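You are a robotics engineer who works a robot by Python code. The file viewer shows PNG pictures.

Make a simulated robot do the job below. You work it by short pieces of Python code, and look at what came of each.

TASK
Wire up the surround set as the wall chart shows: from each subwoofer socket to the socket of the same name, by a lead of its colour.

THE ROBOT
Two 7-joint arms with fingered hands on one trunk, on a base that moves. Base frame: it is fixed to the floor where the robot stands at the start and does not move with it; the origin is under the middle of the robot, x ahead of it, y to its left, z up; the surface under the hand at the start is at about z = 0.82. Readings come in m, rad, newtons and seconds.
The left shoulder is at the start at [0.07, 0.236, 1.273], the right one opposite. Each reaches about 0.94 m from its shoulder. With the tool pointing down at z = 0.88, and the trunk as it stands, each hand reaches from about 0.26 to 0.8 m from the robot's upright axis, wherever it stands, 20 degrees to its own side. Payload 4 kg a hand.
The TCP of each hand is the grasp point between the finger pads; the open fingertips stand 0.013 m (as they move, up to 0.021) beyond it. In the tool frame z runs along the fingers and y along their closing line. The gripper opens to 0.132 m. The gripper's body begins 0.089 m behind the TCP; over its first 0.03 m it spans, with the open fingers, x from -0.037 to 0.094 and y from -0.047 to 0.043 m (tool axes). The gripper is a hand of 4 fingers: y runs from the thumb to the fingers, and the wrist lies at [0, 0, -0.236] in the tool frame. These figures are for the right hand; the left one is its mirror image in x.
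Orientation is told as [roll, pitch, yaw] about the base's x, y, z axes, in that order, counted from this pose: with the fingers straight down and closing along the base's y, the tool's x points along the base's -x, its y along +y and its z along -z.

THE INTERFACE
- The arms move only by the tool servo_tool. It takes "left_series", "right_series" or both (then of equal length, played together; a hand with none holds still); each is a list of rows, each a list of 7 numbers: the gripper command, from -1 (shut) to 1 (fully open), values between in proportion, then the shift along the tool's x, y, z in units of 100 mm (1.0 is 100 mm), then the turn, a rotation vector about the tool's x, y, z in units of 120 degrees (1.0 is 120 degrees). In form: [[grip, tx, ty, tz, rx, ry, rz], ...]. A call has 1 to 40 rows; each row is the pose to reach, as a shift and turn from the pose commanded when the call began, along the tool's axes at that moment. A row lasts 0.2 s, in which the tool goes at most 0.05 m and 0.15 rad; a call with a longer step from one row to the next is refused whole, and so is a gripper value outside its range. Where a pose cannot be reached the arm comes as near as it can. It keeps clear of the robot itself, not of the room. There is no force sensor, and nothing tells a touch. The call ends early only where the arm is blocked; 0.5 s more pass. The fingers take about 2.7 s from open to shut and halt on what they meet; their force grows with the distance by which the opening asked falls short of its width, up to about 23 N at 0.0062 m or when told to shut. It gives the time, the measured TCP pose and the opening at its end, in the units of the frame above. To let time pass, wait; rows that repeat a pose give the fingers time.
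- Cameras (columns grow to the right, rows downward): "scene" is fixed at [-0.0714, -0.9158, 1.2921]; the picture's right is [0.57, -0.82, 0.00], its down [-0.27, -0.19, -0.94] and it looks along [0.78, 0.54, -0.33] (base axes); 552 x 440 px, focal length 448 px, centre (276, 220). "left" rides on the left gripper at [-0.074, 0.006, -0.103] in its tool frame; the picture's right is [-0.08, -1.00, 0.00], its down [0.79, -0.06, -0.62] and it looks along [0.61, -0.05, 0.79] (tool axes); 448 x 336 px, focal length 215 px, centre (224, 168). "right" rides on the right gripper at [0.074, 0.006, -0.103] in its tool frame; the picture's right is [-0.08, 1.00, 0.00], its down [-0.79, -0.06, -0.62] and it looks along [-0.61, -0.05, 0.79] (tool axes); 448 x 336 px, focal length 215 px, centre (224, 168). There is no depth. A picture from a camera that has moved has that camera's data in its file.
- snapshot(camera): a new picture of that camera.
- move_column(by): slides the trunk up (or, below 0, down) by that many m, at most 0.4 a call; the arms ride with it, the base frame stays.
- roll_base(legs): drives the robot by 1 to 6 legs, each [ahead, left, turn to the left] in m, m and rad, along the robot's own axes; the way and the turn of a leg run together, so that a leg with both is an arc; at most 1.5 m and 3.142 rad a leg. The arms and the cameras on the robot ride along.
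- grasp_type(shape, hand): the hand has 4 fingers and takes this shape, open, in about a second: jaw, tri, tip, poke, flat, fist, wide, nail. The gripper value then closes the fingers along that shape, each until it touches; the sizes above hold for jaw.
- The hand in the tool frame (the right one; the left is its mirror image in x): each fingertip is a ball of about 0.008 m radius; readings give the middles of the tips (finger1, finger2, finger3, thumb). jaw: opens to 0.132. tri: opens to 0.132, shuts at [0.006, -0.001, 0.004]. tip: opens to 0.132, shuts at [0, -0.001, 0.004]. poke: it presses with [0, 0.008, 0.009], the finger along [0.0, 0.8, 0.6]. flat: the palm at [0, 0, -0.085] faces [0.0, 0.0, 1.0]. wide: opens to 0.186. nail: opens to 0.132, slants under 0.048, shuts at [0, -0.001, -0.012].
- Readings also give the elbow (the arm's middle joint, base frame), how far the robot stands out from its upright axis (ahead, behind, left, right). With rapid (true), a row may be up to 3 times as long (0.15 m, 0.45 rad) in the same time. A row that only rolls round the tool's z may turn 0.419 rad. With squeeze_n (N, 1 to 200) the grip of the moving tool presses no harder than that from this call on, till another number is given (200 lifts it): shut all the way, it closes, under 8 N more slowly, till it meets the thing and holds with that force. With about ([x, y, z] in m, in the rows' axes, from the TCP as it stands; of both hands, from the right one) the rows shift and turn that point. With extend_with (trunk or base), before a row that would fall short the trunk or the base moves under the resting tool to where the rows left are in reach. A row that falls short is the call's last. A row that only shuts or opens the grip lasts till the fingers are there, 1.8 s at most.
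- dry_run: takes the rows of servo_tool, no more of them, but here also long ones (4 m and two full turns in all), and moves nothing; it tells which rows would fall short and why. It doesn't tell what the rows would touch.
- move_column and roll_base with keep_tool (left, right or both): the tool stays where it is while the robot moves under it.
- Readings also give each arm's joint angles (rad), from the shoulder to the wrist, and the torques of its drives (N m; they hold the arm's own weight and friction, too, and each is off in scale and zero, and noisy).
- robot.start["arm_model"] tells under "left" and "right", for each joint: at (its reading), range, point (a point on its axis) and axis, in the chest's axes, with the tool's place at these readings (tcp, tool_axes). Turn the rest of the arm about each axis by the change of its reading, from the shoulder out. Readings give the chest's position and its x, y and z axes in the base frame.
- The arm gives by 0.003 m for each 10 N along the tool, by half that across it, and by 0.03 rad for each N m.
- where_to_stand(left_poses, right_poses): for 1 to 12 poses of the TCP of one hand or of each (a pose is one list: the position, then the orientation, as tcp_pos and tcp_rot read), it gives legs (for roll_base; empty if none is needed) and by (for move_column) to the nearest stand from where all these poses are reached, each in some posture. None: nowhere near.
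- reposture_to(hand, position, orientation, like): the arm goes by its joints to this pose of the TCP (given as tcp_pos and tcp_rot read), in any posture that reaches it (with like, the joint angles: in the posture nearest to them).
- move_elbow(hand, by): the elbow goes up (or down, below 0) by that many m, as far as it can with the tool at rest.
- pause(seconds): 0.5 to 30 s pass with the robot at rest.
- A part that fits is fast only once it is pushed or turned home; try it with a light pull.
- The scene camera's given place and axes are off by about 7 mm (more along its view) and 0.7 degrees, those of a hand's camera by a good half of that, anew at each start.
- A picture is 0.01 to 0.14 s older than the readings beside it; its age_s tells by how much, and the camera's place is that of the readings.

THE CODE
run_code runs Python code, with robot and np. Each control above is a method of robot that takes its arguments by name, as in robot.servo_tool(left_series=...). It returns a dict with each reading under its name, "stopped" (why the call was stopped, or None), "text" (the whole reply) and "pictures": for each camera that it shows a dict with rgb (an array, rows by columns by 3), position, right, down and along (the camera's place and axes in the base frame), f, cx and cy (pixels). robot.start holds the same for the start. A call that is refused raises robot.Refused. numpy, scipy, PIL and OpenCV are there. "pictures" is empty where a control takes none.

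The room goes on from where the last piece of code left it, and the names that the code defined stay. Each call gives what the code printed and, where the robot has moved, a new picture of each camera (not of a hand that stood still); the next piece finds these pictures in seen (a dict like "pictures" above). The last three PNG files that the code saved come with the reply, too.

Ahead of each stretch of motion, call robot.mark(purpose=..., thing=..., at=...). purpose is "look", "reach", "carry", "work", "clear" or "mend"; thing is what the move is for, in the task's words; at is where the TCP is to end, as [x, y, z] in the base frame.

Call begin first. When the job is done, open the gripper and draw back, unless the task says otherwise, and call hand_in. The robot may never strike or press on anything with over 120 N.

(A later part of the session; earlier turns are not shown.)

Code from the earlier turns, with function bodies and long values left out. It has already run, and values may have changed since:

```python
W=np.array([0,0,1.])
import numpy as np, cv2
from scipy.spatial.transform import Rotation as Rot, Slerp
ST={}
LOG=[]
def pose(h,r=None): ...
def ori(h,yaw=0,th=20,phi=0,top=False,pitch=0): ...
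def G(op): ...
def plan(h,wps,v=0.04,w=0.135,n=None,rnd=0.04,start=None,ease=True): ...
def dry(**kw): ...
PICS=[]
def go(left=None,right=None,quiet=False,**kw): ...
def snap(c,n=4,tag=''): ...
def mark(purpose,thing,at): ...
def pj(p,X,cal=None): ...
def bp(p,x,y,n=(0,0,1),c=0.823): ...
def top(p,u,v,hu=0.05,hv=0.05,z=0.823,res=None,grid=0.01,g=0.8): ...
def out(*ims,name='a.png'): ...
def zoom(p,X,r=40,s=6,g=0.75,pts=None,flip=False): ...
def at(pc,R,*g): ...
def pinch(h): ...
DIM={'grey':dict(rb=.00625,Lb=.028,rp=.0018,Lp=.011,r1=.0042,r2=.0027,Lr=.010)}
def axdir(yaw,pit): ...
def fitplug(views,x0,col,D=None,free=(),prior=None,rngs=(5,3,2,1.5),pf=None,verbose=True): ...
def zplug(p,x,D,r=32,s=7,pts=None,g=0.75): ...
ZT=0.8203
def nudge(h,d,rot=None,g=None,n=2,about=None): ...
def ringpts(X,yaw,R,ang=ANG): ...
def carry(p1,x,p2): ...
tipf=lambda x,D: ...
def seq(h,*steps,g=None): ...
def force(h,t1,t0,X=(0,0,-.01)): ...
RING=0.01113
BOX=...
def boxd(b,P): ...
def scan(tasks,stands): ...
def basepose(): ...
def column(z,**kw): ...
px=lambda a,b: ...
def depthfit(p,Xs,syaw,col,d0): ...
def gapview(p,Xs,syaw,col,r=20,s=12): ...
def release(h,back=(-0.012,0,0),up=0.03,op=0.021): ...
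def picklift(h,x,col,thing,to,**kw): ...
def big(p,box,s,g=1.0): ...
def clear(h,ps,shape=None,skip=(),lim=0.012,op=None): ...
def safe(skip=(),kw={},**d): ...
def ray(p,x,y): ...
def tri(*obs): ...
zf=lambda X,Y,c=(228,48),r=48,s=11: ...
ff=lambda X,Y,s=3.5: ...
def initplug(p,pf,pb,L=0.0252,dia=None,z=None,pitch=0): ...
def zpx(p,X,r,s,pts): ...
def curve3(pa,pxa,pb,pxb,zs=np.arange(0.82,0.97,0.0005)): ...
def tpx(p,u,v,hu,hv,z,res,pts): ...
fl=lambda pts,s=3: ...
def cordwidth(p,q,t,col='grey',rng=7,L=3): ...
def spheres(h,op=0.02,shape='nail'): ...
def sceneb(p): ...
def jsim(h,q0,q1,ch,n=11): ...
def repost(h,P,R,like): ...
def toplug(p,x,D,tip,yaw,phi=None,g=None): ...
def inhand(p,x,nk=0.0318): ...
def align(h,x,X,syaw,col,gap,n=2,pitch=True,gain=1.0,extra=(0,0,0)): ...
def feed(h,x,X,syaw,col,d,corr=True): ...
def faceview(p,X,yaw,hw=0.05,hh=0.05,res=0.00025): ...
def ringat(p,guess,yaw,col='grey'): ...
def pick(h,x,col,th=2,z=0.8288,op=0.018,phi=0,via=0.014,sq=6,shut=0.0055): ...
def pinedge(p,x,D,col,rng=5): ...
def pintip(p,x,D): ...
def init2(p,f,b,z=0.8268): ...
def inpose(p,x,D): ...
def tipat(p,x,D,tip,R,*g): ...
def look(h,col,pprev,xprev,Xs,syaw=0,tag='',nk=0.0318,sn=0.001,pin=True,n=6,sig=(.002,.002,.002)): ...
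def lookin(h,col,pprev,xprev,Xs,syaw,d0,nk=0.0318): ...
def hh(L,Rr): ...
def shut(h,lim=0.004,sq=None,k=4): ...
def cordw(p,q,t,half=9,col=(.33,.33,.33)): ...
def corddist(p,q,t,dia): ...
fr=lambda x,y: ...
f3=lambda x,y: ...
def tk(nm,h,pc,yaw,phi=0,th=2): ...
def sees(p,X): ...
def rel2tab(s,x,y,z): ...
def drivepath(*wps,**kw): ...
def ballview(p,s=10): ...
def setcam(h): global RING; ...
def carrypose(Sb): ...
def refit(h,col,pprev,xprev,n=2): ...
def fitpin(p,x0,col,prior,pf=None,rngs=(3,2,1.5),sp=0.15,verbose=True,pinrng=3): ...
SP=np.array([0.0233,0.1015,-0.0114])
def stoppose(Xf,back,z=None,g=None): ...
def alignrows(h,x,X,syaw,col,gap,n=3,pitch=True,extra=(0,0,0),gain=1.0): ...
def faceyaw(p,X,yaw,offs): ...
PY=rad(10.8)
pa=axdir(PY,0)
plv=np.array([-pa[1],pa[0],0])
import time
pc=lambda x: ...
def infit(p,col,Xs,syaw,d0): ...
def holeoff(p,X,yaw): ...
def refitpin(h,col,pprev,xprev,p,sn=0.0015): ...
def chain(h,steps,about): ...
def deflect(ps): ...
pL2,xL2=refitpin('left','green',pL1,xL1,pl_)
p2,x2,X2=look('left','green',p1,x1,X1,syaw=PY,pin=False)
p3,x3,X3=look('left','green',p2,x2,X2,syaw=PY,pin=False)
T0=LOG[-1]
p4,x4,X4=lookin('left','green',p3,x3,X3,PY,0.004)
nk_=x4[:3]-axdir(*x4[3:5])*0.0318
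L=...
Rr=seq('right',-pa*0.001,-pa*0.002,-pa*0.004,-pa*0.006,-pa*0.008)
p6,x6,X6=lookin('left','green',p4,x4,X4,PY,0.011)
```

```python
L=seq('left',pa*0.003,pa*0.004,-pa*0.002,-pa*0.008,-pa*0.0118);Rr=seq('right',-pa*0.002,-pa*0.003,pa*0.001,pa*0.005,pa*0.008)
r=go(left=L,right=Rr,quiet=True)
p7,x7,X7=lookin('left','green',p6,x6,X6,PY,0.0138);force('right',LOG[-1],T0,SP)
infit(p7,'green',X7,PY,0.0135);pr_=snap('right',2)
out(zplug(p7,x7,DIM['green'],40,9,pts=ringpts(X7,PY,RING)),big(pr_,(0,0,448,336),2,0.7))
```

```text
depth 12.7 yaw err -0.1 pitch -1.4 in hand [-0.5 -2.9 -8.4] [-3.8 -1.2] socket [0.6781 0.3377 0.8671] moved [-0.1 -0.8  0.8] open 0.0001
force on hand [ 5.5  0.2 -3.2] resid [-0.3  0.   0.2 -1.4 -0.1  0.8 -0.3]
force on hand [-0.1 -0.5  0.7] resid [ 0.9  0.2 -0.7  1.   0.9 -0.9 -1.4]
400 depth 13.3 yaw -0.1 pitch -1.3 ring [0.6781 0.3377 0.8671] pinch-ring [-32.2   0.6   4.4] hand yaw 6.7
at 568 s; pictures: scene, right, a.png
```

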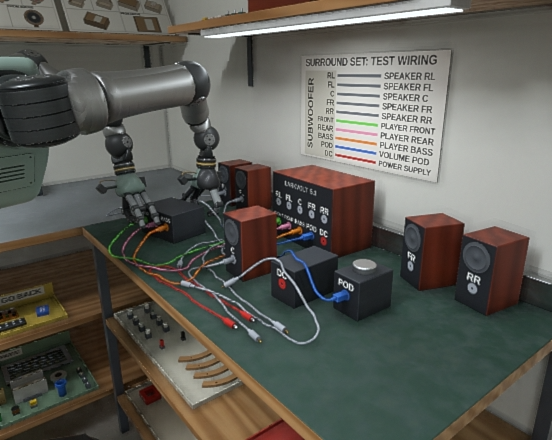

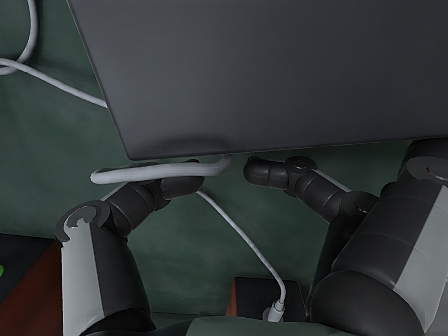

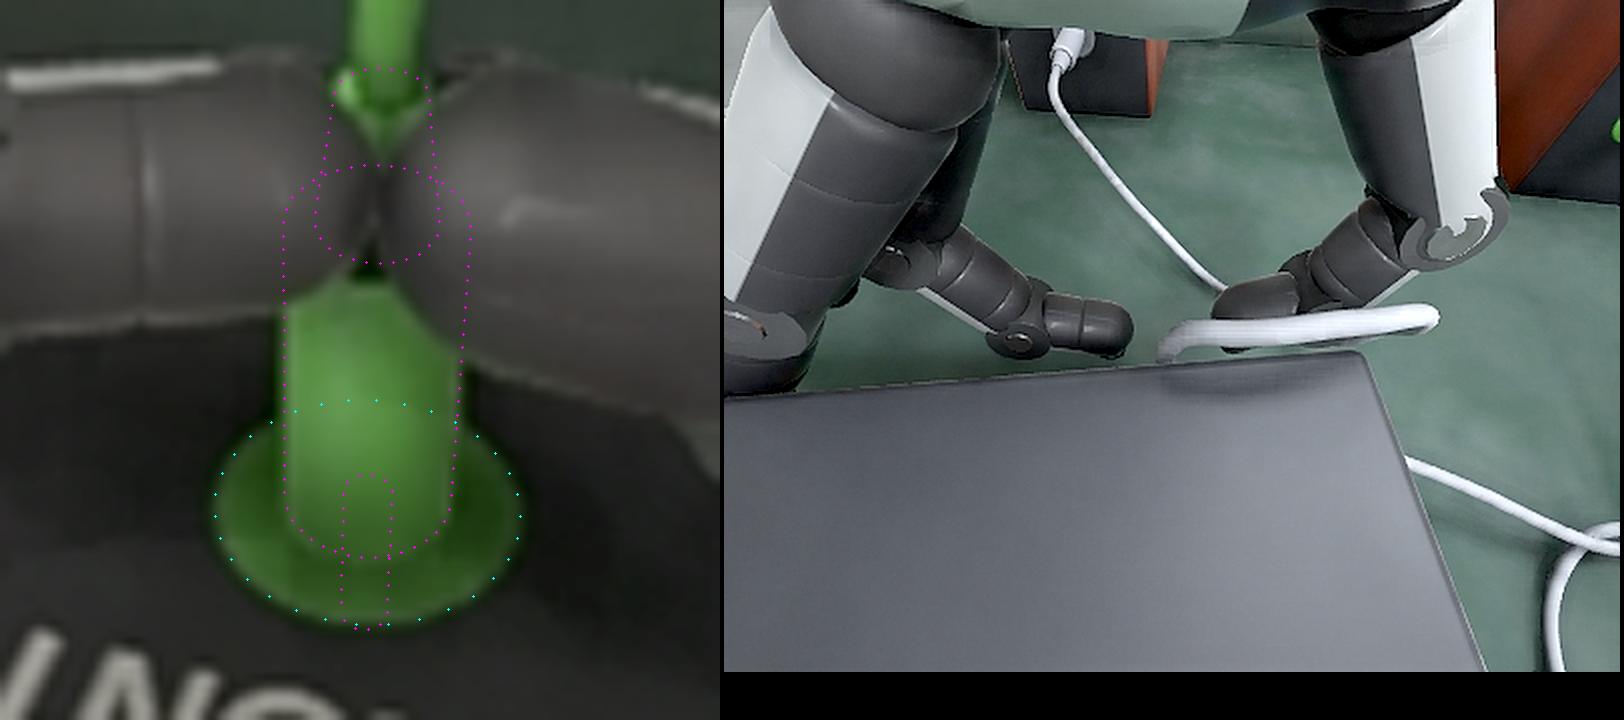

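```python
BOX['player']=(0.7465,0.2985,0.122,0.156,0.084,10.3);g=G(0.02)
p,R=pose('left');L=[(p,R,g)]+[(a,b,g) for a,b,c in plan('left',[(p-R[:,2]*0.035-pa*0.006,R),at((0.66,0.42,0.965),ori('left',0,2,5)),at((0.765,0.63,0.93),ori('left',-20,2,0))],v=0.03,rnd=0.03)]
p,R=pose('right');Rr=[(p,R,g)]+[(a,b,g) for a,b,c in plan('right',[(p+pa*0.03+[0,0,0.004],R),(p+pa*0.035+[0,-0.02,0.10],R),at((0.80,0.085,0.975),ori('right',0,2,6))],n=len(L)-1,rnd=0.02)]
assert hh(L,Rr)>0.04;mark('reach','grey lead plugs',[0.765,0.63,0.93])
r=safe(left=L,right=Rr,skip=('player',))
time.sleep(.3);pr_=snap('right',4);ps_=snap('scene',4);pl_=snap('left',4)
out(big(ps_,(60,120,420,400),3.5,0.8)[::-1,::-1].copy(),name='s.png')
out(big(pr_,(0,0,448,336),2,0.7),big(pl_,(0,0,448,336),2,0.9))
```

```text
hands apart 0.079 at row 0 (spare-cam)
left 16 rows; near: 
right 16 rows; near: 
t 572.7 rows 16 err mm [-2.7 -0.1 -0.3] deg [ 0.03 -0.08 -0.27]
left tcp [0.7619 0.6274 0.9175] z [ 0.034 -0.012 -0.999] y [-0.347 -0.938 -0.001] open 0.0198 q [ 1.9   0.5  -2.23  1.21 -1.16  0.44  0.05] elbow [0.47 0.63 1.31]
t 572.7 rows 16 err mm [ 0.8  0.6 -1.6] deg [ 0.45 -0.13  0.59]
right tcp [0.8012 0.0868 0.961 ] z [ 0.038 -0.096 -0.995] y [-0.01   0.995 -0.097] open 0.0206 q [ 2.11  0.6  -2.18  1.82 -1.28  0.3   1.43] elbow [ 0.67 -0.13  1.36]
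at 573 s; pictures: scene, right, left, s.png, a.png
```

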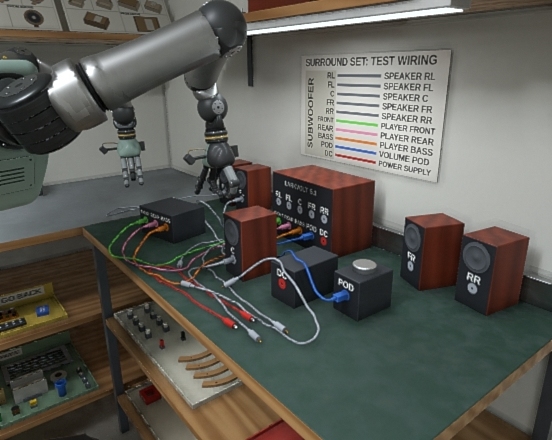

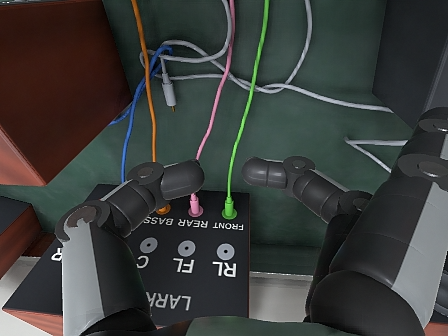

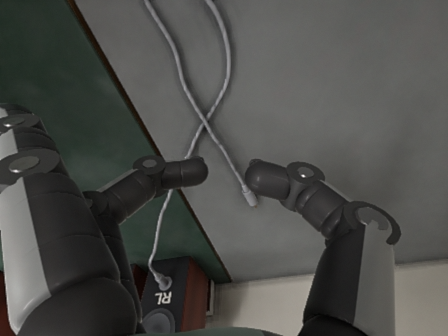

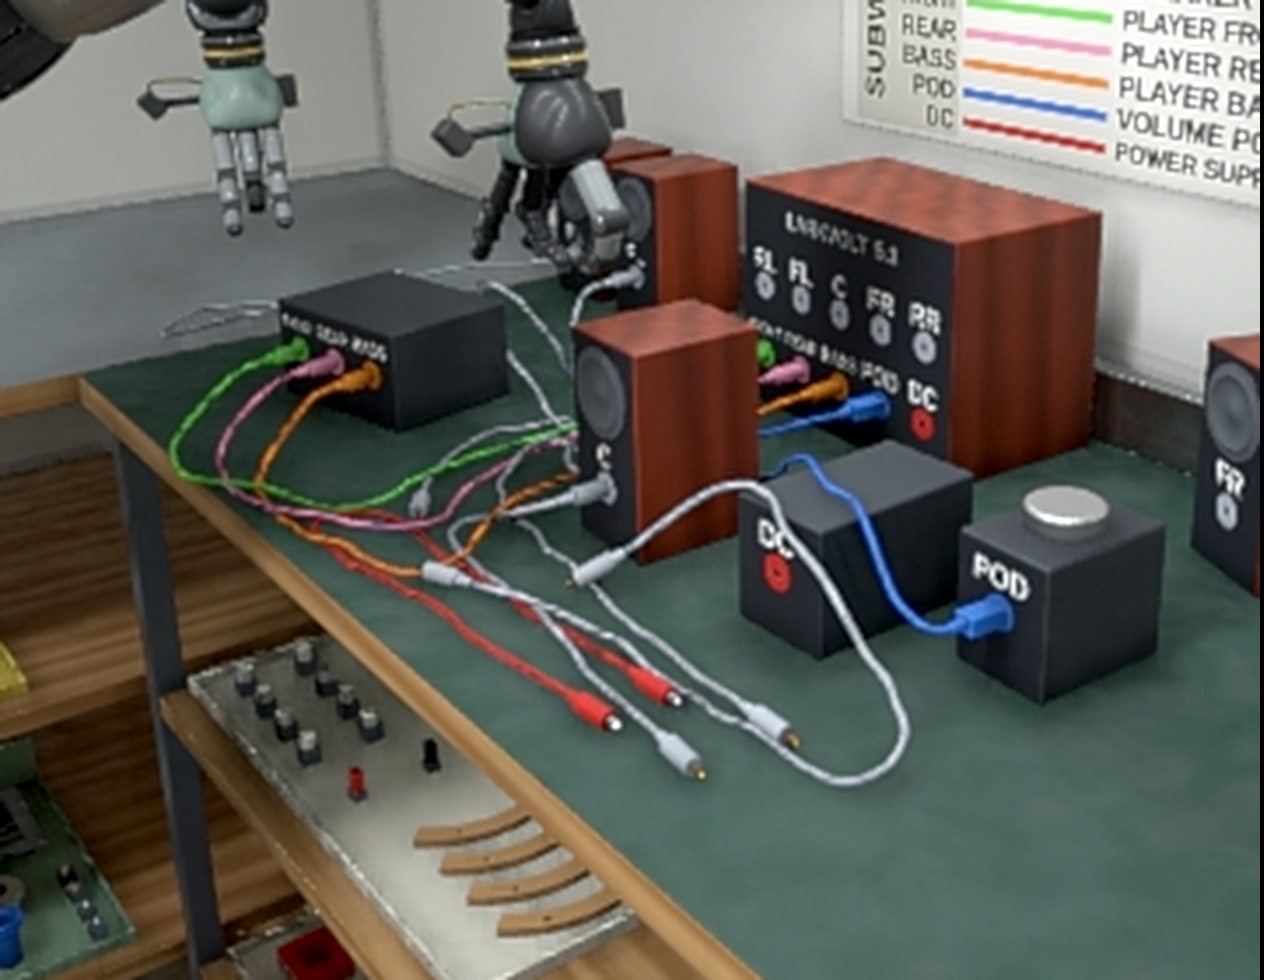

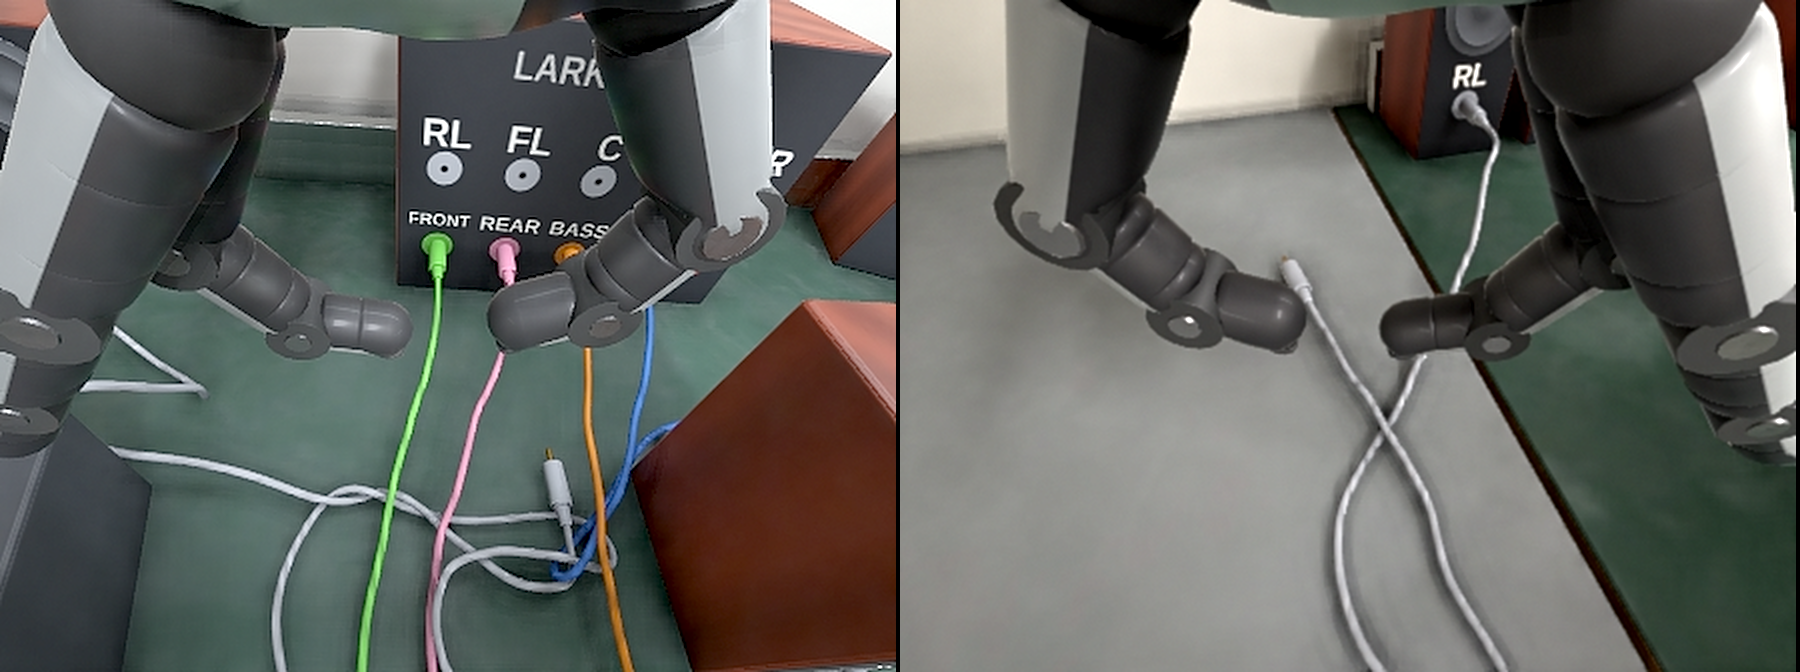

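```python
setcam('right')
x0=init2(pr_,(448-553/2,336-463/2),(448-562/2,336-503/2),z=0.830)
xPL,_=fitplug([pr_],x0,'grey',prior=[.01,.01,.008,.3,.3],rngs=(5,3,2,1.5))
views=[q for q in PICS[-60:] if q['cam']=='right' and q['t'] in (508.2,519.6)];print([(q['id'],q['t']) for q in views])
xPL2,_=fitplug([pr_]+[views[-1]],xPL,'grey',prior=[.01,.01,.008,.3,.3],rngs=(5,3,2,1.5))
print('neck',xPL2[:3]-axdir(*xPL2[3:5])*0.0318)
print('C corners',bp(pr_,448-805/2,336-302/2,c=0.9703),bp(pr_,448-633/2,336-470/2,c=ZT),bp(pr_,448-703/2,336-670/2,c=ZT))
out(zoom(pr_,xPL2[:3]-[0.03,0,0],60,7,flip=True),zplug(pr_,xPL2,DIM['grey'],25,10),top(pr_,0.80,0.04,0.09,0.11,z=0.828,grid=0.01))
```

```text
plug front [0.8328 0.0045 0.8127] yaw,pitch [ 4.7 12.4] sd mm [1.71 1.88 4.82] [4.1 9.9] n [64] mad [0.28] {}
[(356, 508.2), (368, 519.6)]
plug front [0.8365 0.0016 0.8051] yaw,pitch [ 6.3 15.3] sd mm [1.38 1.43 3.54] [2.9 6.7] n [61, 49] mad [0.18, 0.31] {}
neck [ 0.806  -0.0018  0.7967]
C corners [ 0.8188 -0.0348  0.9703] [ 0.8239 -0.0415  0.8203] [ 0.7269 -0.0411  0.8203]
at 573 s; pictures: a.png
```

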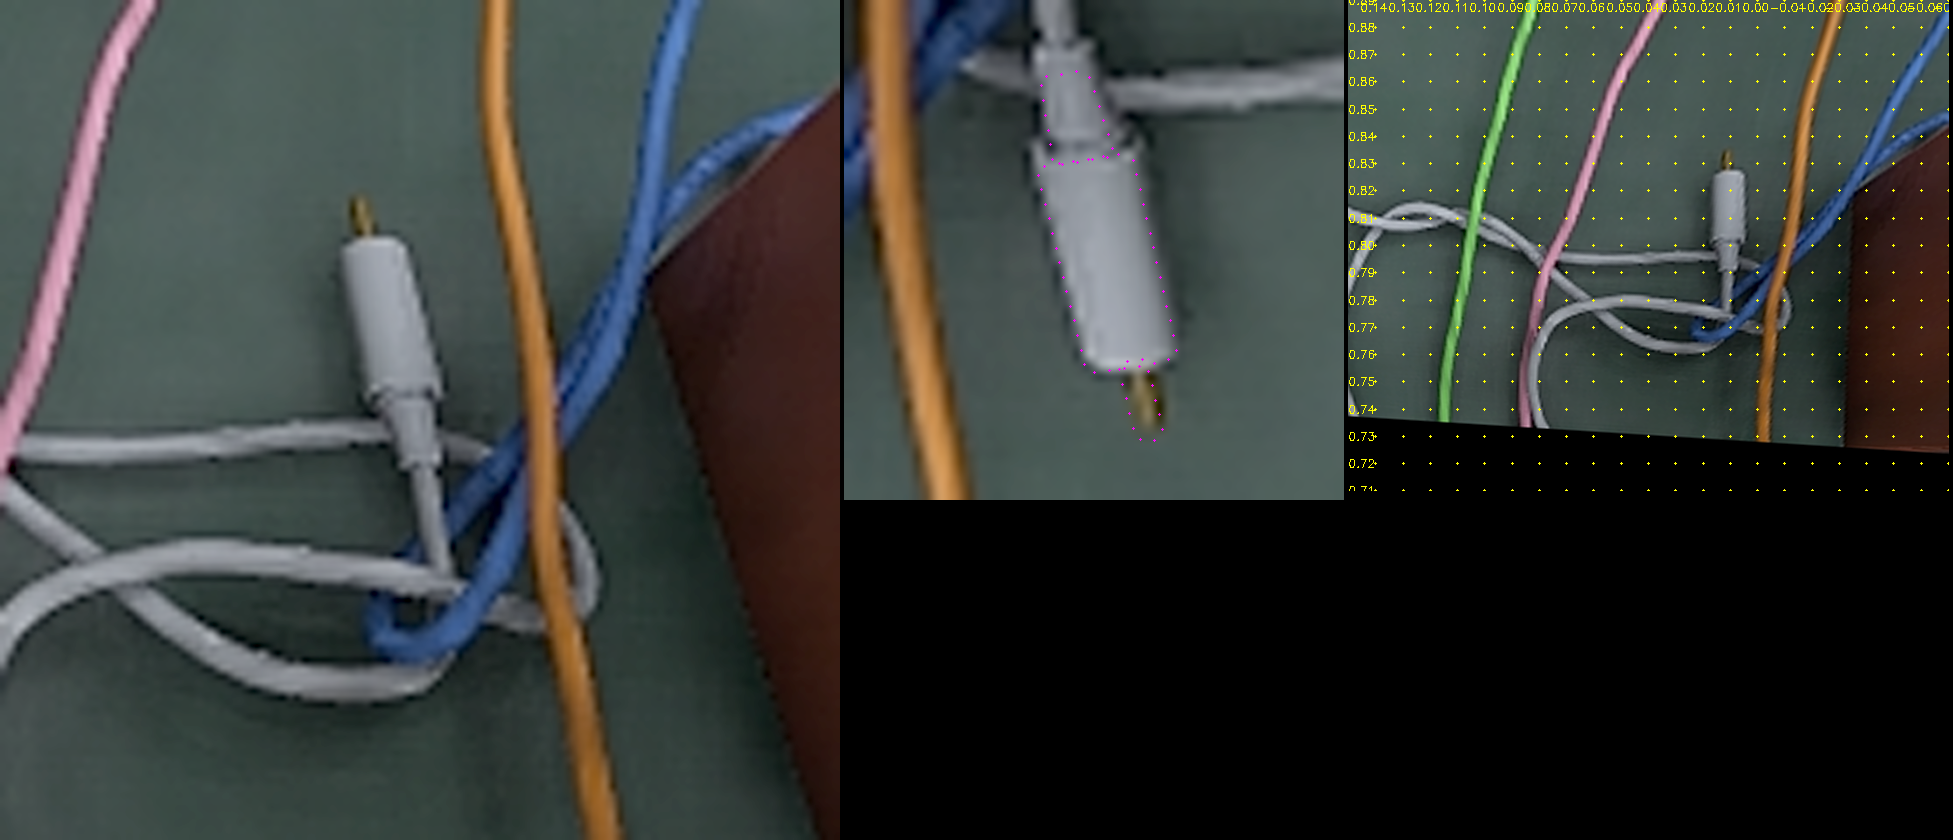

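```python
BOX['C']=(0.7755,-0.079,0.097,0.076,0.147,0)
x0=init2(pr_,(448-553/2,336-463/2),(448-562/2,336-503/2),z=0.8268)
xPL,_=fitplug([pr_,views[-1]],x0,'grey',prior=[.01,.01,.0005,.3,.05],rngs=(4,3,2,1.5));print('neck',xPL[:3]-axdir(*xPL[3:5])*0.0318)
# heights of the orange, pink and green cords from two views
q=views[-1]
def trace(p,col,ys,xr):
    I=p['rgb'].astype(float);w={'orange':(1,0,-1),'pink':(1,-1.2,.3),'green':(-.5,1,-.6),'blue':(-1,0,1)}[col];S=I@np.array(w);o=[]
    for y in ys:
        s=S[y,xr[0]:xr[1]];k=s.argmax();lo=max(k-3,0);ww=np.maximum(s[lo:k+4]-s[k]*.5,0);o.append((xr[0]+lo+(ww*np.arange(len(ww))).sum()/ww.sum(),y))
    return np.array(o)
a=trace(pr_,'orange',range(20,160,20),(120,170));b=trace(q,'orange',range(2,165,4),(80,115));curve3(pr_,a,q,b);print()
a=trace(pr_,'pink',range(60,160,20),(190,245));b=trace(q,'pink',range(40,170,4),(115,185));curve3(pr_,a,q,b)
for yaw,th,phi,back in [(15,0,5,0.006),(10,-10,4,0.007),(8,-15,3,0.008),(5,-20,3,0.008),(12,-15,3,0.010)]:
    c=xPL[:3]-axdir(xPL[3],0)*back;c[2]=0.830;print(yaw,th,phi,back,end=' ');clear('right',[at(c,ori('right',yaw,th,phi),G(0.017))],op=0.017)
```

```text
plug front [0.8264 0.0108 0.8267] yaw,pitch [1.4 0.7] sd mm [0.49 0.33 0.5 ] [1.3 2.7] n [66, 52] mad [0.41, 0.63] {}
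neck [0.7946 0.0101 0.8263]
[ 0.7437 -0.0059  0.82  ] 2.83
[ 0.7605 -0.0078  0.82  ] 2.72
[0.7462 0.0571 0.965 ] 1.12
[0.7761 0.022  0.896 ] 1.5
[ 0.8233 -0.0184  0.82  ] 0.85
[0.8024 0.0249 0.9115] 0.0
[0.7835 0.0513 0.97  ] 1.43

[0.7818 0.0798 0.825 ] 0.03
[0.792  0.0761 0.8535] 0.02
[0.8073 0.0698 0.8635] 0.11
[0.8213 0.0655 0.877 ] 0.13
[0.8225 0.0634 0.91  ] 0.03
15 0 5 0.006 right 1 rows; near: bench-spare -9mm@0, bench-tip 0mm@0, C-thumb 0mm@0, bench-finger 6mm@0, C-tip 10mm@0, C-palm 11mm@0
10 -10 4 0.007 right 1 rows; near: bench-spare -11mm@0, bench-tip 0mm@0, C-thumb 1mm@0, bench-finger 6mm@0, C-tip 9mm@0, bench-thumb 11mm@0
8 -15 3 0.008 right 1 rows; near: bench-spare -11mm@0, bench-tip 1mm@0, C-thumb 2mm@0, bench-finger 7mm@0, C-tip 8mm@0, bench-thumb 11mm@0
5 -20 3 0.008 right 1 rows; near: bench-spare -13mm@0, bench-tip 1mm@0, C-thumb 2mm@0, bench-finger 6mm@0, C-tip 8mm@0, bench-thumb 10mm@0
12 -15 3 0.01 right 1 rows; near: bench-spare -11mm@0, bench-tip 1mm@0, C-thumb 3mm@0, bench-finger 7mm@0, C-tip 9mm@0, bench-thumb 11mm@0
at 573 s; pictures: none, as the robot has not moved
```

```python
def mind(h,ps,op,box):
    P,r,nm=spheres(h,op,'nail');p,R=ps[:2];Pw=p+P@R.T;d=boxd(BOX[box],Pw)-r;b=Pw[:,2]-ZT-r;sp=np.array([n=='spare' for n in nm])
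    return d.min(),nm[d.argmin()],b[sp].min()
for yaw in (15,22,30):
  for th in (-5,-15,-25):
    c=xPL[:3]-axdir(xPL[3],0)*0.009;c[2]=0.830;ps=at(c,ori('right',yaw,th,0));print(yaw,th,[round(x,4) if not isinstance(x,str) else x for x in mind('right',ps,0.017,'C')])
# the plug on the side table
setcam('left');x0=init2(pl_,(252,204),(247,191),z=0.8268);print(x0)
xg4,_=fitplug([pl_],x0,'grey',prior=[.01,.01,.003,.3,.02],rngs=(4,3,2,1.5));out(zplug(pl_,xg4,DIM['grey'],25,10))
print([ (q['id'],q['t']) for q in PICS if q['cam']=='left' and 'pose' in q and q['pose'][0][1]>0.55])
```

```text
15 -5 [np.float64(-0.0006), 'thumb', np.float64(-0.0015)]
15 -15 [np.float64(0.005), 'thumb', np.float64(-0.0054)]
15 -25 [np.float64(0.0079), 'thumb', np.float64(-0.0091)]
22 -5 [np.float64(0.0053), 'thumb', np.float64(-0.0015)]
22 -15 [np.float64(0.0096), 'thumb', np.float64(-0.0054)]
22 -25 [np.float64(0.0113), 'thumb', np.float64(-0.0091)]
30 -5 [np.float64(0.0058), 'palm', np.float64(-0.0015)]
30 -15 [np.float64(0.0143), 'thumb', np.float64(-0.0054)]
30 -25 [np.float64(0.0159), 'thumb', np.float64(-0.0091)]
[0.9156 0.624  0.8268 0.051  0.    ]
plug front [0.913  0.6259 0.8259] yaw,pitch [ 9.1 -0.1] sd mm [2.97 0.51 2.46] [1.3 1.1] n [36] mad [0.12] {}
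[(139, 204.4), (143, 207.9), (404, 572.7)]
at 573 s; pictures: a.png
```

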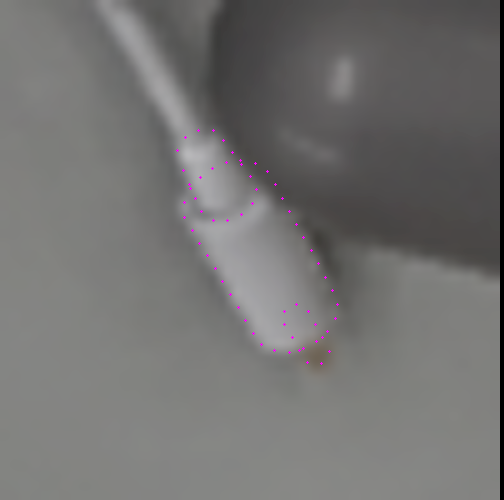

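```python
q=pL2;print(q['id'],pj(q,xg4[:3]))
xg4b,_=fitplug([pl_,q],xg4,'grey',prior=[.02,.02,.02,.3,.02],rngs=(5,3,2,1.5))
out(zplug(pl_,xg4b,DIM['grey'],25,10),zplug(q,xg4b,DIM['grey'],25,10))
tasks=[tk('g4','left',(0.882,0.621,0.829),9),tk('RL_l','left',(0.945,0.073,0.928),-2,phi=10),tk('FL_r','right',(0.943,0.023,0.928),-2,phi=0,th=4),tk('C_l','left',(0.94,-0.027,0.928),-2,phi=-10,th=4),tk('C_r','right',(0.94,-0.027,0.928),-2,phi=-14,th=4),tk('g2A_l','left',(0.66,0.08,0.829),-140),tk('g2A_r','right',(0.66,0.08,0.829),220)]
S=basepose();scan(tasks,[(S[0],S[1],S[2],1.21),(0.222,0.16,10,1.21),(0.222,0.10,5,1.21),(0.222,0.0,0,1.21),(0.222,-0.05,-5,1.21)])
print(ST['chest position'])
```

```text
393 [252.5835 232.2123]
plug front [0.9125 0.6259 0.826 ] yaw,pitch [ 8.9 -0.2] sd mm [1.31 0.34 0.76] [1.1 1.1] n [35, 15] mad [0.12, 0.27] {}
                             g4   RL_l   FL_r    C_l    C_r  g2A_l  g2A_r
 0.22  0.16   17  1.21     -0.41  -1.16   0.16  -2.35   0.23   0.00   0.23
 0.22  0.16   10  1.21     -0.07  -0.65   0.18  -1.85   0.26   0.14   0.28
 0.22  0.10    5  1.21     -0.12  -0.22   0.19  -1.16   0.28   0.32   0.33
 0.22  0.00    0  1.21     -0.39   0.16  -0.19  -0.37   0.34   0.30   0.30
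 0.22 -0.05   -5  1.21     -0.58   0.24  -0.53  -0.16  -0.01   0.26   0.05
[0.2632, 0.0803, 1.2209]
at 573 s; pictures: a.png
```

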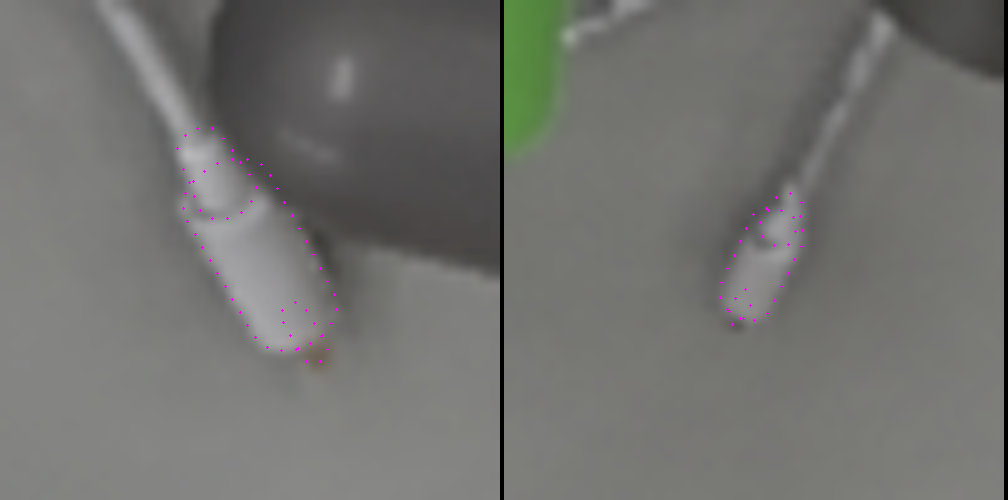

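```python
tasks=[tk('g4','left',(0.882,0.621,0.829),9,th=5),tk('g4_8','left',(0.882,0.621,0.829),9,th=9),tk('RL_l','left',(0.945,0.073,0.928),-2,phi=12,th=4),tk('FL_r','right',(0.943,0.023,0.928),-2,phi=0,th=4),tk('PL_r','right',(0.85,0.025,0.829),0,th=5),tk('PL0','right',(0.817,0.01,0.83),24,th=-12),tk('C_r','right',(0.94,-0.027,0.928),-2,phi=-14,th=4),tk('g2A_r','right',(0.66,0.08,0.829),220)]
scan(tasks,[(S[0],S[1],S[2],1.22),(S[0],S[1],S[2],1.15),(S[0],S[1],S[2],1.10),(0.222,0.16,8,1.22),(0.222,0.16,8,1.15),(0.222,0.11,5,1.15),(0.222,0.09,2,1.15),(0.222,0.06,0,1.15),(0.222,0.02,0,1.18)])
print(ST['trunk travel left (down, up)'],ST['stands out'])
```

```text
g4   g4_8   RL_l   FL_r   PL_r    PL0    C_r  g2A_r
 0.22  0.16   17  1.22     -0.23  -0.04  -1.06   0.17   0.24   0.16   0.24   0.24
 0.22  0.16   17  1.15     -0.21   0.04  -0.99   0.12   0.19   0.12   0.18   0.21
 0.22  0.16   17  1.10     -0.20   0.04  -0.97   0.09   0.16   0.10   0.13   0.19
 0.22  0.16    8  1.22      0.32   0.27  -0.45   0.18   0.26   0.18   0.27   0.29
 0.22  0.16    8  1.15      0.21   0.21  -0.42   0.15   0.23   0.16   0.23   0.28
 0.22  0.11    5  1.15      0.26   0.20  -0.14   0.18   0.25   0.18   0.25   0.33
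 0.22  0.09    2  1.15      0.25   0.20  -0.01   0.08   0.25   0.18   0.27   0.35
 0.22  0.06    0  1.15      0.13   0.20   0.15  -0.10   0.25   0.18   0.30   0.36
 0.22  0.02    0  1.18     -0.16   0.14   0.30  -0.23   0.24   0.14   0.33   0.36
[-0.702, 0.238] [0.711, 0.288, 0.464, 0.491]
at 573 s; pictures: none, as the robot has not moved
```

```python
setcam('right');g=G(0.017);c=xPL[:3]-axdir(xPL[3],0)*0.009;c[2]=0.830;Rg=ori('right',24,-12,0)
Rr=plan('right',[at(c+[0.012,0.03,0.085],Rg,g),at(c+[0.004,0.012,0.036],Rg,g)],v=0.025)
mark('reach','grey lead plug for FL',list(c))
r=safe(right=Rr);time.sleep(.3);p=snap('right',5)
xa,_=fitplug([p],xPL,'grey',prior=[.004,.004,.0005,.2,.05],rngs=(6,4,2,1.5))
a=trace(p,'orange',range(10,150,20),(90,230));b=trace(pr_,'orange',range(2,165,4),(120,170));curve3(p,a,pr_,b)
out(zplug(p,xa,DIM['grey'],40,7),big(p,(0,0,448,336),2,0.7))
```

```text
right 8 rows; near: 
t 574.8 rows 8 err mm [-1.2 -3.6  1.4] deg [-0.44  0.16 -0.17]
right tcp [0.8169 0.0203 0.8555] z [-0.193 -0.091 -0.977] y [-0.404  0.915 -0.006] open 0.0174 q [ 1.89  0.62 -2.31  1.54 -1.19  0.41  0.73] elbow [ 0.69 -0.14  1.29]
plug front [0.825  0.0107 0.8269] yaw,pitch [-2.2 -1. ] sd mm [0.26 0.1  0.45] [0.3 2.4] n [108] mad [0.14] {}
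[ 0.7653 -0.068   0.82  ] 53.13
[ 0.7798 -0.0793  0.82  ] 59.56
[0.7634 0.0028 0.8445] 0.06
[0.7735 0.0028 0.846 ] 0.16
[ 0.7853 -0.0003  0.846 ] 0.07
[ 0.7975 -0.0025  0.8475] 0.07
[ 0.8101 -0.0039  0.849 ] 0.1
at 575 s; pictures: scene, right, a.png
```

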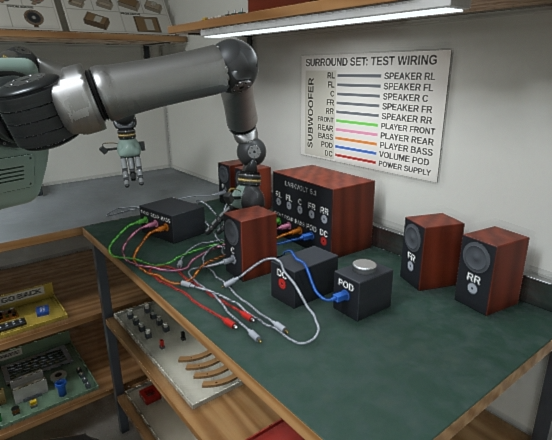

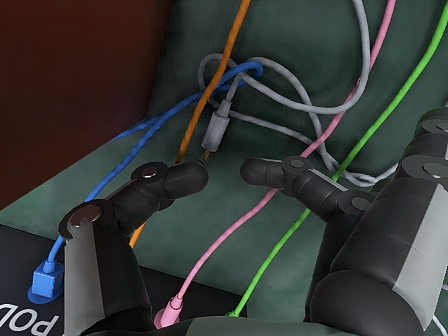

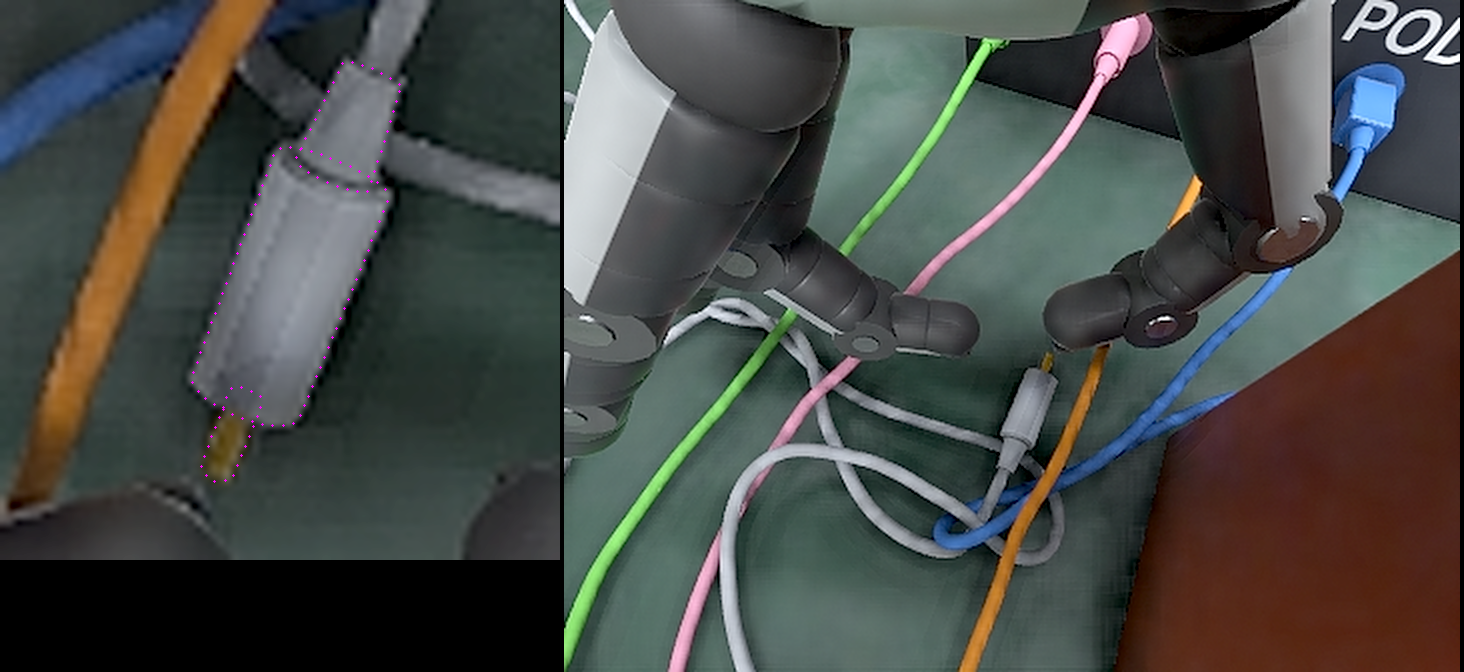

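```python
c=xa[:3]-axdir(xa[3],0)*0.012;c[2]=0.8292
Rr=[(a,b,g) for a,b,_ in plan('right',[at(c+[0.002,0.007,0.014],Rg),at(c,Rg)],v=0.01,rnd=0.005)]
clear('right',Rr,lim=0.008);print(dry(right=Rr)[:40])
r=go(right=Rr+[(Rr[-1][0],Rg,-1.0)],squeeze_n=8,quiet=True);time.sleep(.5);pa_=snap('right',3)
print(ST['right_opening'],pinch('right'))
xb,_=fitplug([pa_],xa,'grey',prior=[.004,.004,.0008,.3,.05],rngs=(6,4,2,1.5))
out(zplug(pa_,xb,DIM['grey'],45,7),big(pa_,(0,0,448,336),2,0.7))
```

```text
right 6 rows; near: bench-spare -5mm@5, bench-tip 0mm@5, C-thumb 8mm@5, bench-thumb 8mm@5, bench-finger 8mm@5
every row is in reach
right fingertips a
0.0054 [0.8183 0.0138 0.8366]
plug front [0.8245 0.0098 0.8269] yaw,pitch [-3.1 -1.1] sd mm [0.25 0.13 0.65] [0.4 2.3] n [98] mad [0.13] {}
at 577 s; pictures: scene, right, a.png
```

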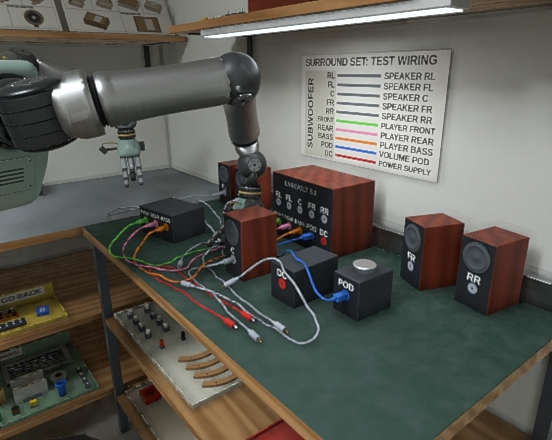

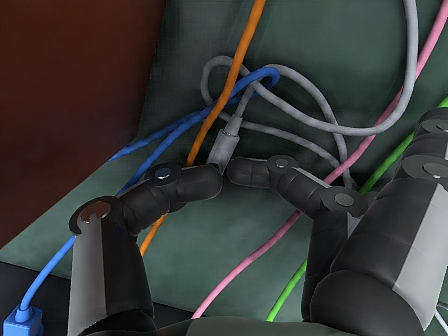

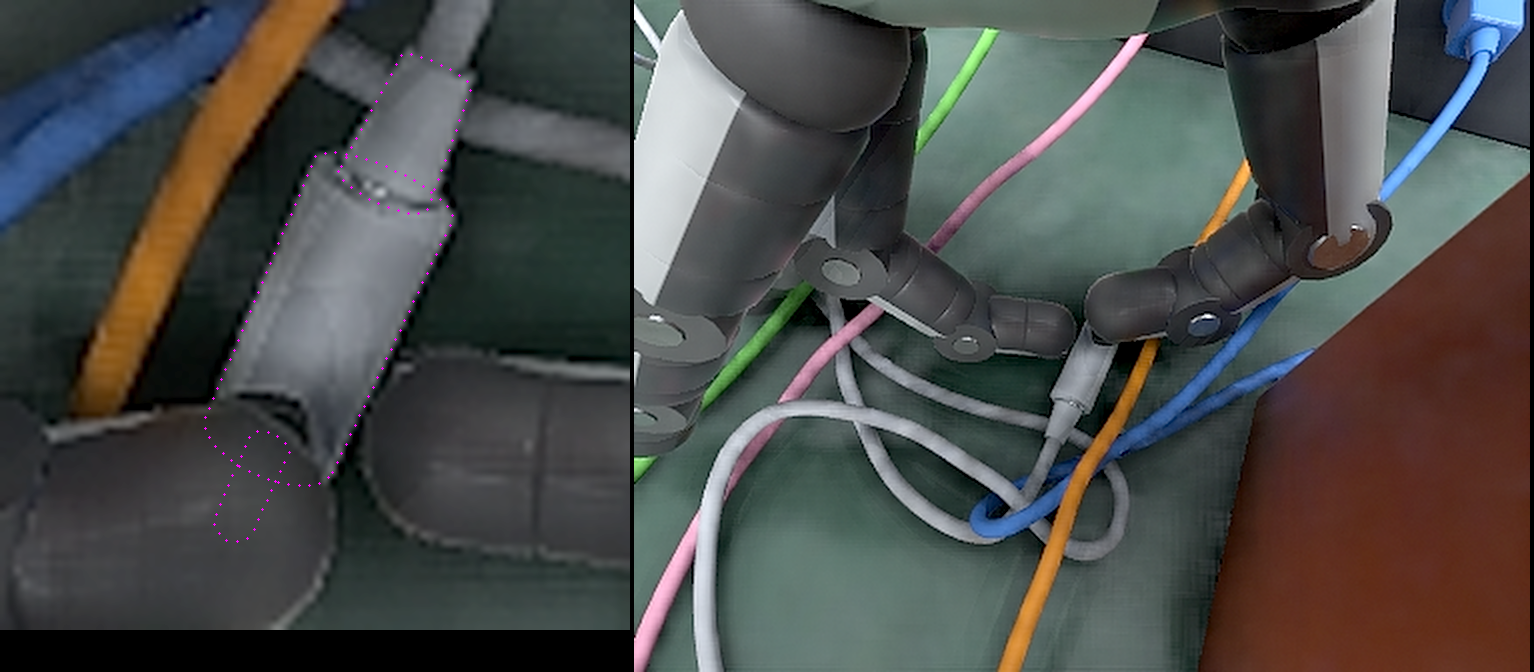

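```python
force('right',LOG[-1],LOG[-2],(0,0.1,-.01));force('right',LOG[-1],LOG[-2],(0,-0.01,-.01))
P,R=pose('right');print((P+np.array(ST['right_fingertips'])@R.T).round(4),ST['right_fingertips']);print(Rot.from_matrix(R@Rg.T).as_rotvec()*57.3)
for yaw,th,phi in [(24,-12,-4),(28,-8,-4),(30,-5,-3),(32,-8,-4),(35,-10,-5),(30,-10,-6)]:
    ps=at(c,ori('right',yaw,th,phi));print(yaw,th,phi,[round(x,4) if not isinstance(x,str) else x for x in mind('right',ps,0.017,'C')])
```

```text
force on hand [ 7.5 -6.5 14.6] resid [-0.6  4.4 -3.8 -2.8  2.3  2.8 -0.2]
force on hand [ 5.1 -2.1 17. ] resid [ 0.9  0.3 -1.   0.2  0.3  0.4 -1.9]
[[0.755  0.1008 0.8419]
 [0.8128 0.0243 0.8333]
 [0.7978 0.1168 0.8289]
 [0.8221 0.0075 0.8413]] [[0.0235, 0.1026, -0.0135], [0.0001, 0.0093, -0.0089], [-0.0238, 0.1, -0.0096], [0.0, -0.0098, -0.017]]
[ 0.032  -0.7654 -0.1813]
24 -12 -4 [np.float64(0.005), 'palm', np.float64(0.0022)]
28 -8 -4 [np.float64(0.0028), 'palm', np.float64(0.0037)]
30 -5 -3 [np.float64(0.0022), 'palm', np.float64(0.0031)]
32 -8 -4 [np.float64(0.0012), 'cam', np.float64(0.0037)]
35 -10 -5 [np.float64(-0.0012), 'cam', np.float64(0.0048)]
30 -10 -6 [np.float64(0.0016), 'cam', np.float64(0.0066)]
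at 577 s; pictures: none, as the robot has not moved
```

```python
mark('mend','grey lead plug for FL',list(c));g=G(0.023)
Rr=seq('right',(0,0,0.012),(0,-0.001,0.013),(0,-0.001,0.013),(0,-0.001,0.006),(0,-0.001,0.0),g=g)
r=go(right=Rr,quiet=True);time.sleep(.3);pa_=snap('right',3)
print(ST['right_opening'],pinch('right'),c)
P,R=pose('right');print((P+np.array(ST['right_fingertips'])@R.T).round(4))
xb,_=fitplug([pa_],xb,'grey',prior=[.004,.004,.0008,.3,.05],rngs=(6,4,2,1.5))
out(zplug(pa_,xb,DIM['grey'],45,7),big(pa_,(0,0,448,336),2,0.7))
```

```text
0.0237 [0.8139 0.011  0.8302] [0.813  0.0111 0.8292]
[[ 0.7507  0.0979  0.8363]
 [ 0.8051  0.0314  0.8297]
 [ 0.7917  0.1173  0.8267]
 [ 0.8209 -0.0049  0.8291]]
plug front [0.822  0.0093 0.8269] yaw,pitch [-0.3 -1.5] sd mm [0.25 0.1  0.44] [0.3 2. ] n [121] mad [0.12] {}
at 579 s; pictures: scene, right, a.png
```

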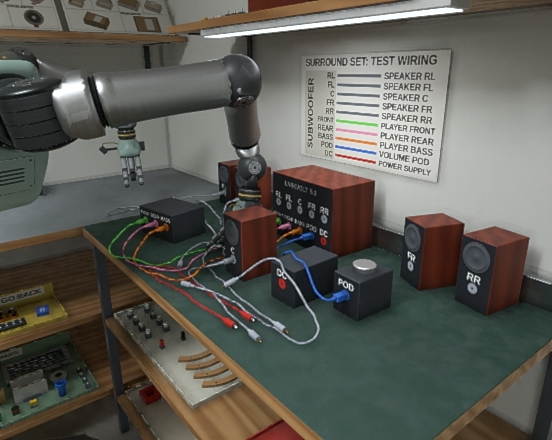

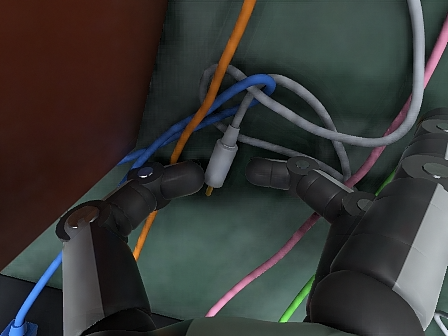

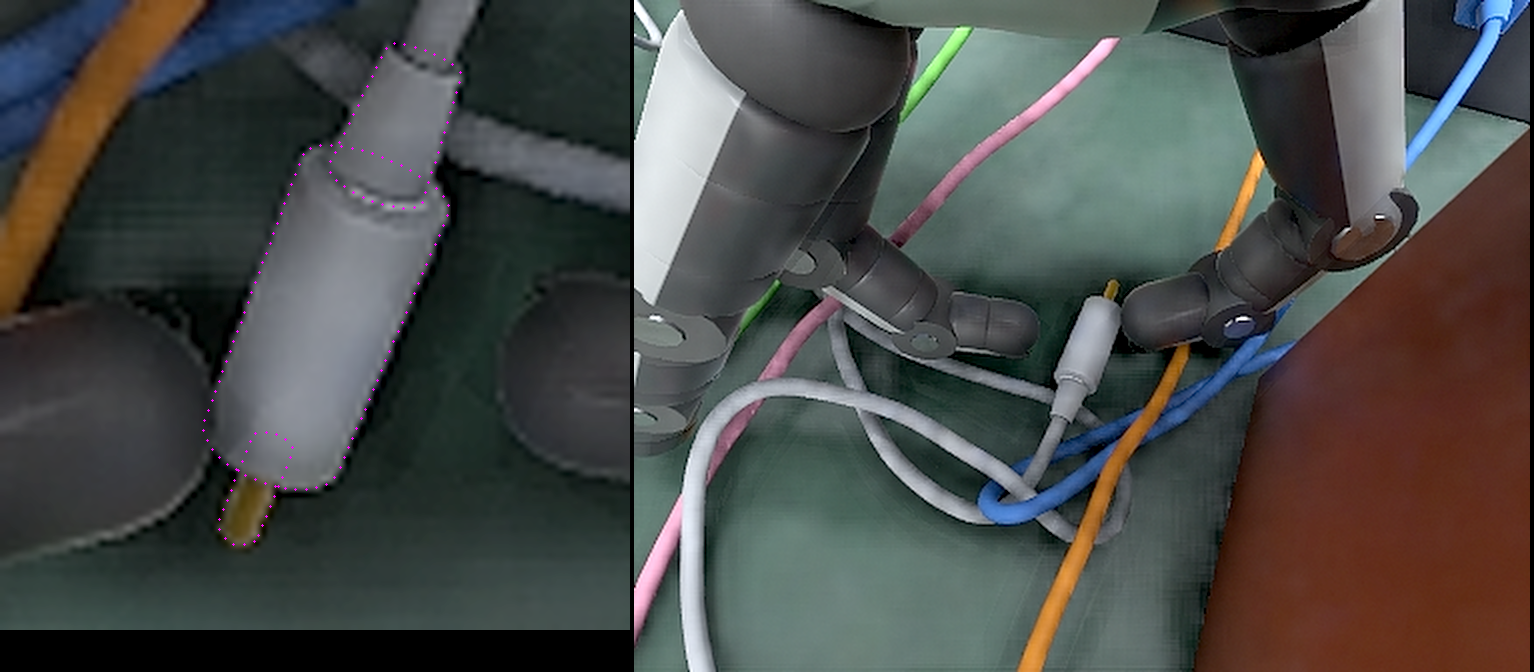

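```python
r=go(right=seq('right',(-0.002,0,0),(-0.002,0,0),g=-1.0),squeeze_n=8,quiet=True);time.sleep(.5);pa_=snap('right',2);print(ST['right_opening'])
xb,_=fitplug([pa_],xb,'grey',prior=[.004,.004,.0008,.4,.05],rngs=(8,5,3,1.5));i1=zplug(pa_,xb,DIM['grey'],45,6)
if 0.005<ST['right_opening']<0.014:
    mark('carry','grey lead plug for FL',[0.87,0.022,0.84])
    r=go(right=seq('right',(0.002,0.001,0.006),(0.008,0.003,0.013)),quiet=True);time.sleep(.3)
p=snap('right',3);print(ST['right_opening'])
xb2,_=fitplug([p],carry(pa_,xb,p),'grey',prior=[.004,.004,.003,.4,.2],rngs=(6,4,2,1.5))
out(i1,zplug(p,xb2,DIM['grey'],45,6),big(p,(0,0,448,336),1.8,0.7))
```

```text
0.0103
plug front [0.8222 0.0124 0.8266] yaw,pitch [ 4.  -1.4] sd mm [0.3  0.14 0.49] [0.4 2.2] n [85] mad [0.15] {}
0.0075
plug front [0.8343 0.0156 0.8406] yaw,pitch [13.3 -2.9] sd mm [2.26 3.85 2.77] [21.6 11.3] n [2] mad [0.28] {}
at 581 s; pictures: scene, right, a.png
```

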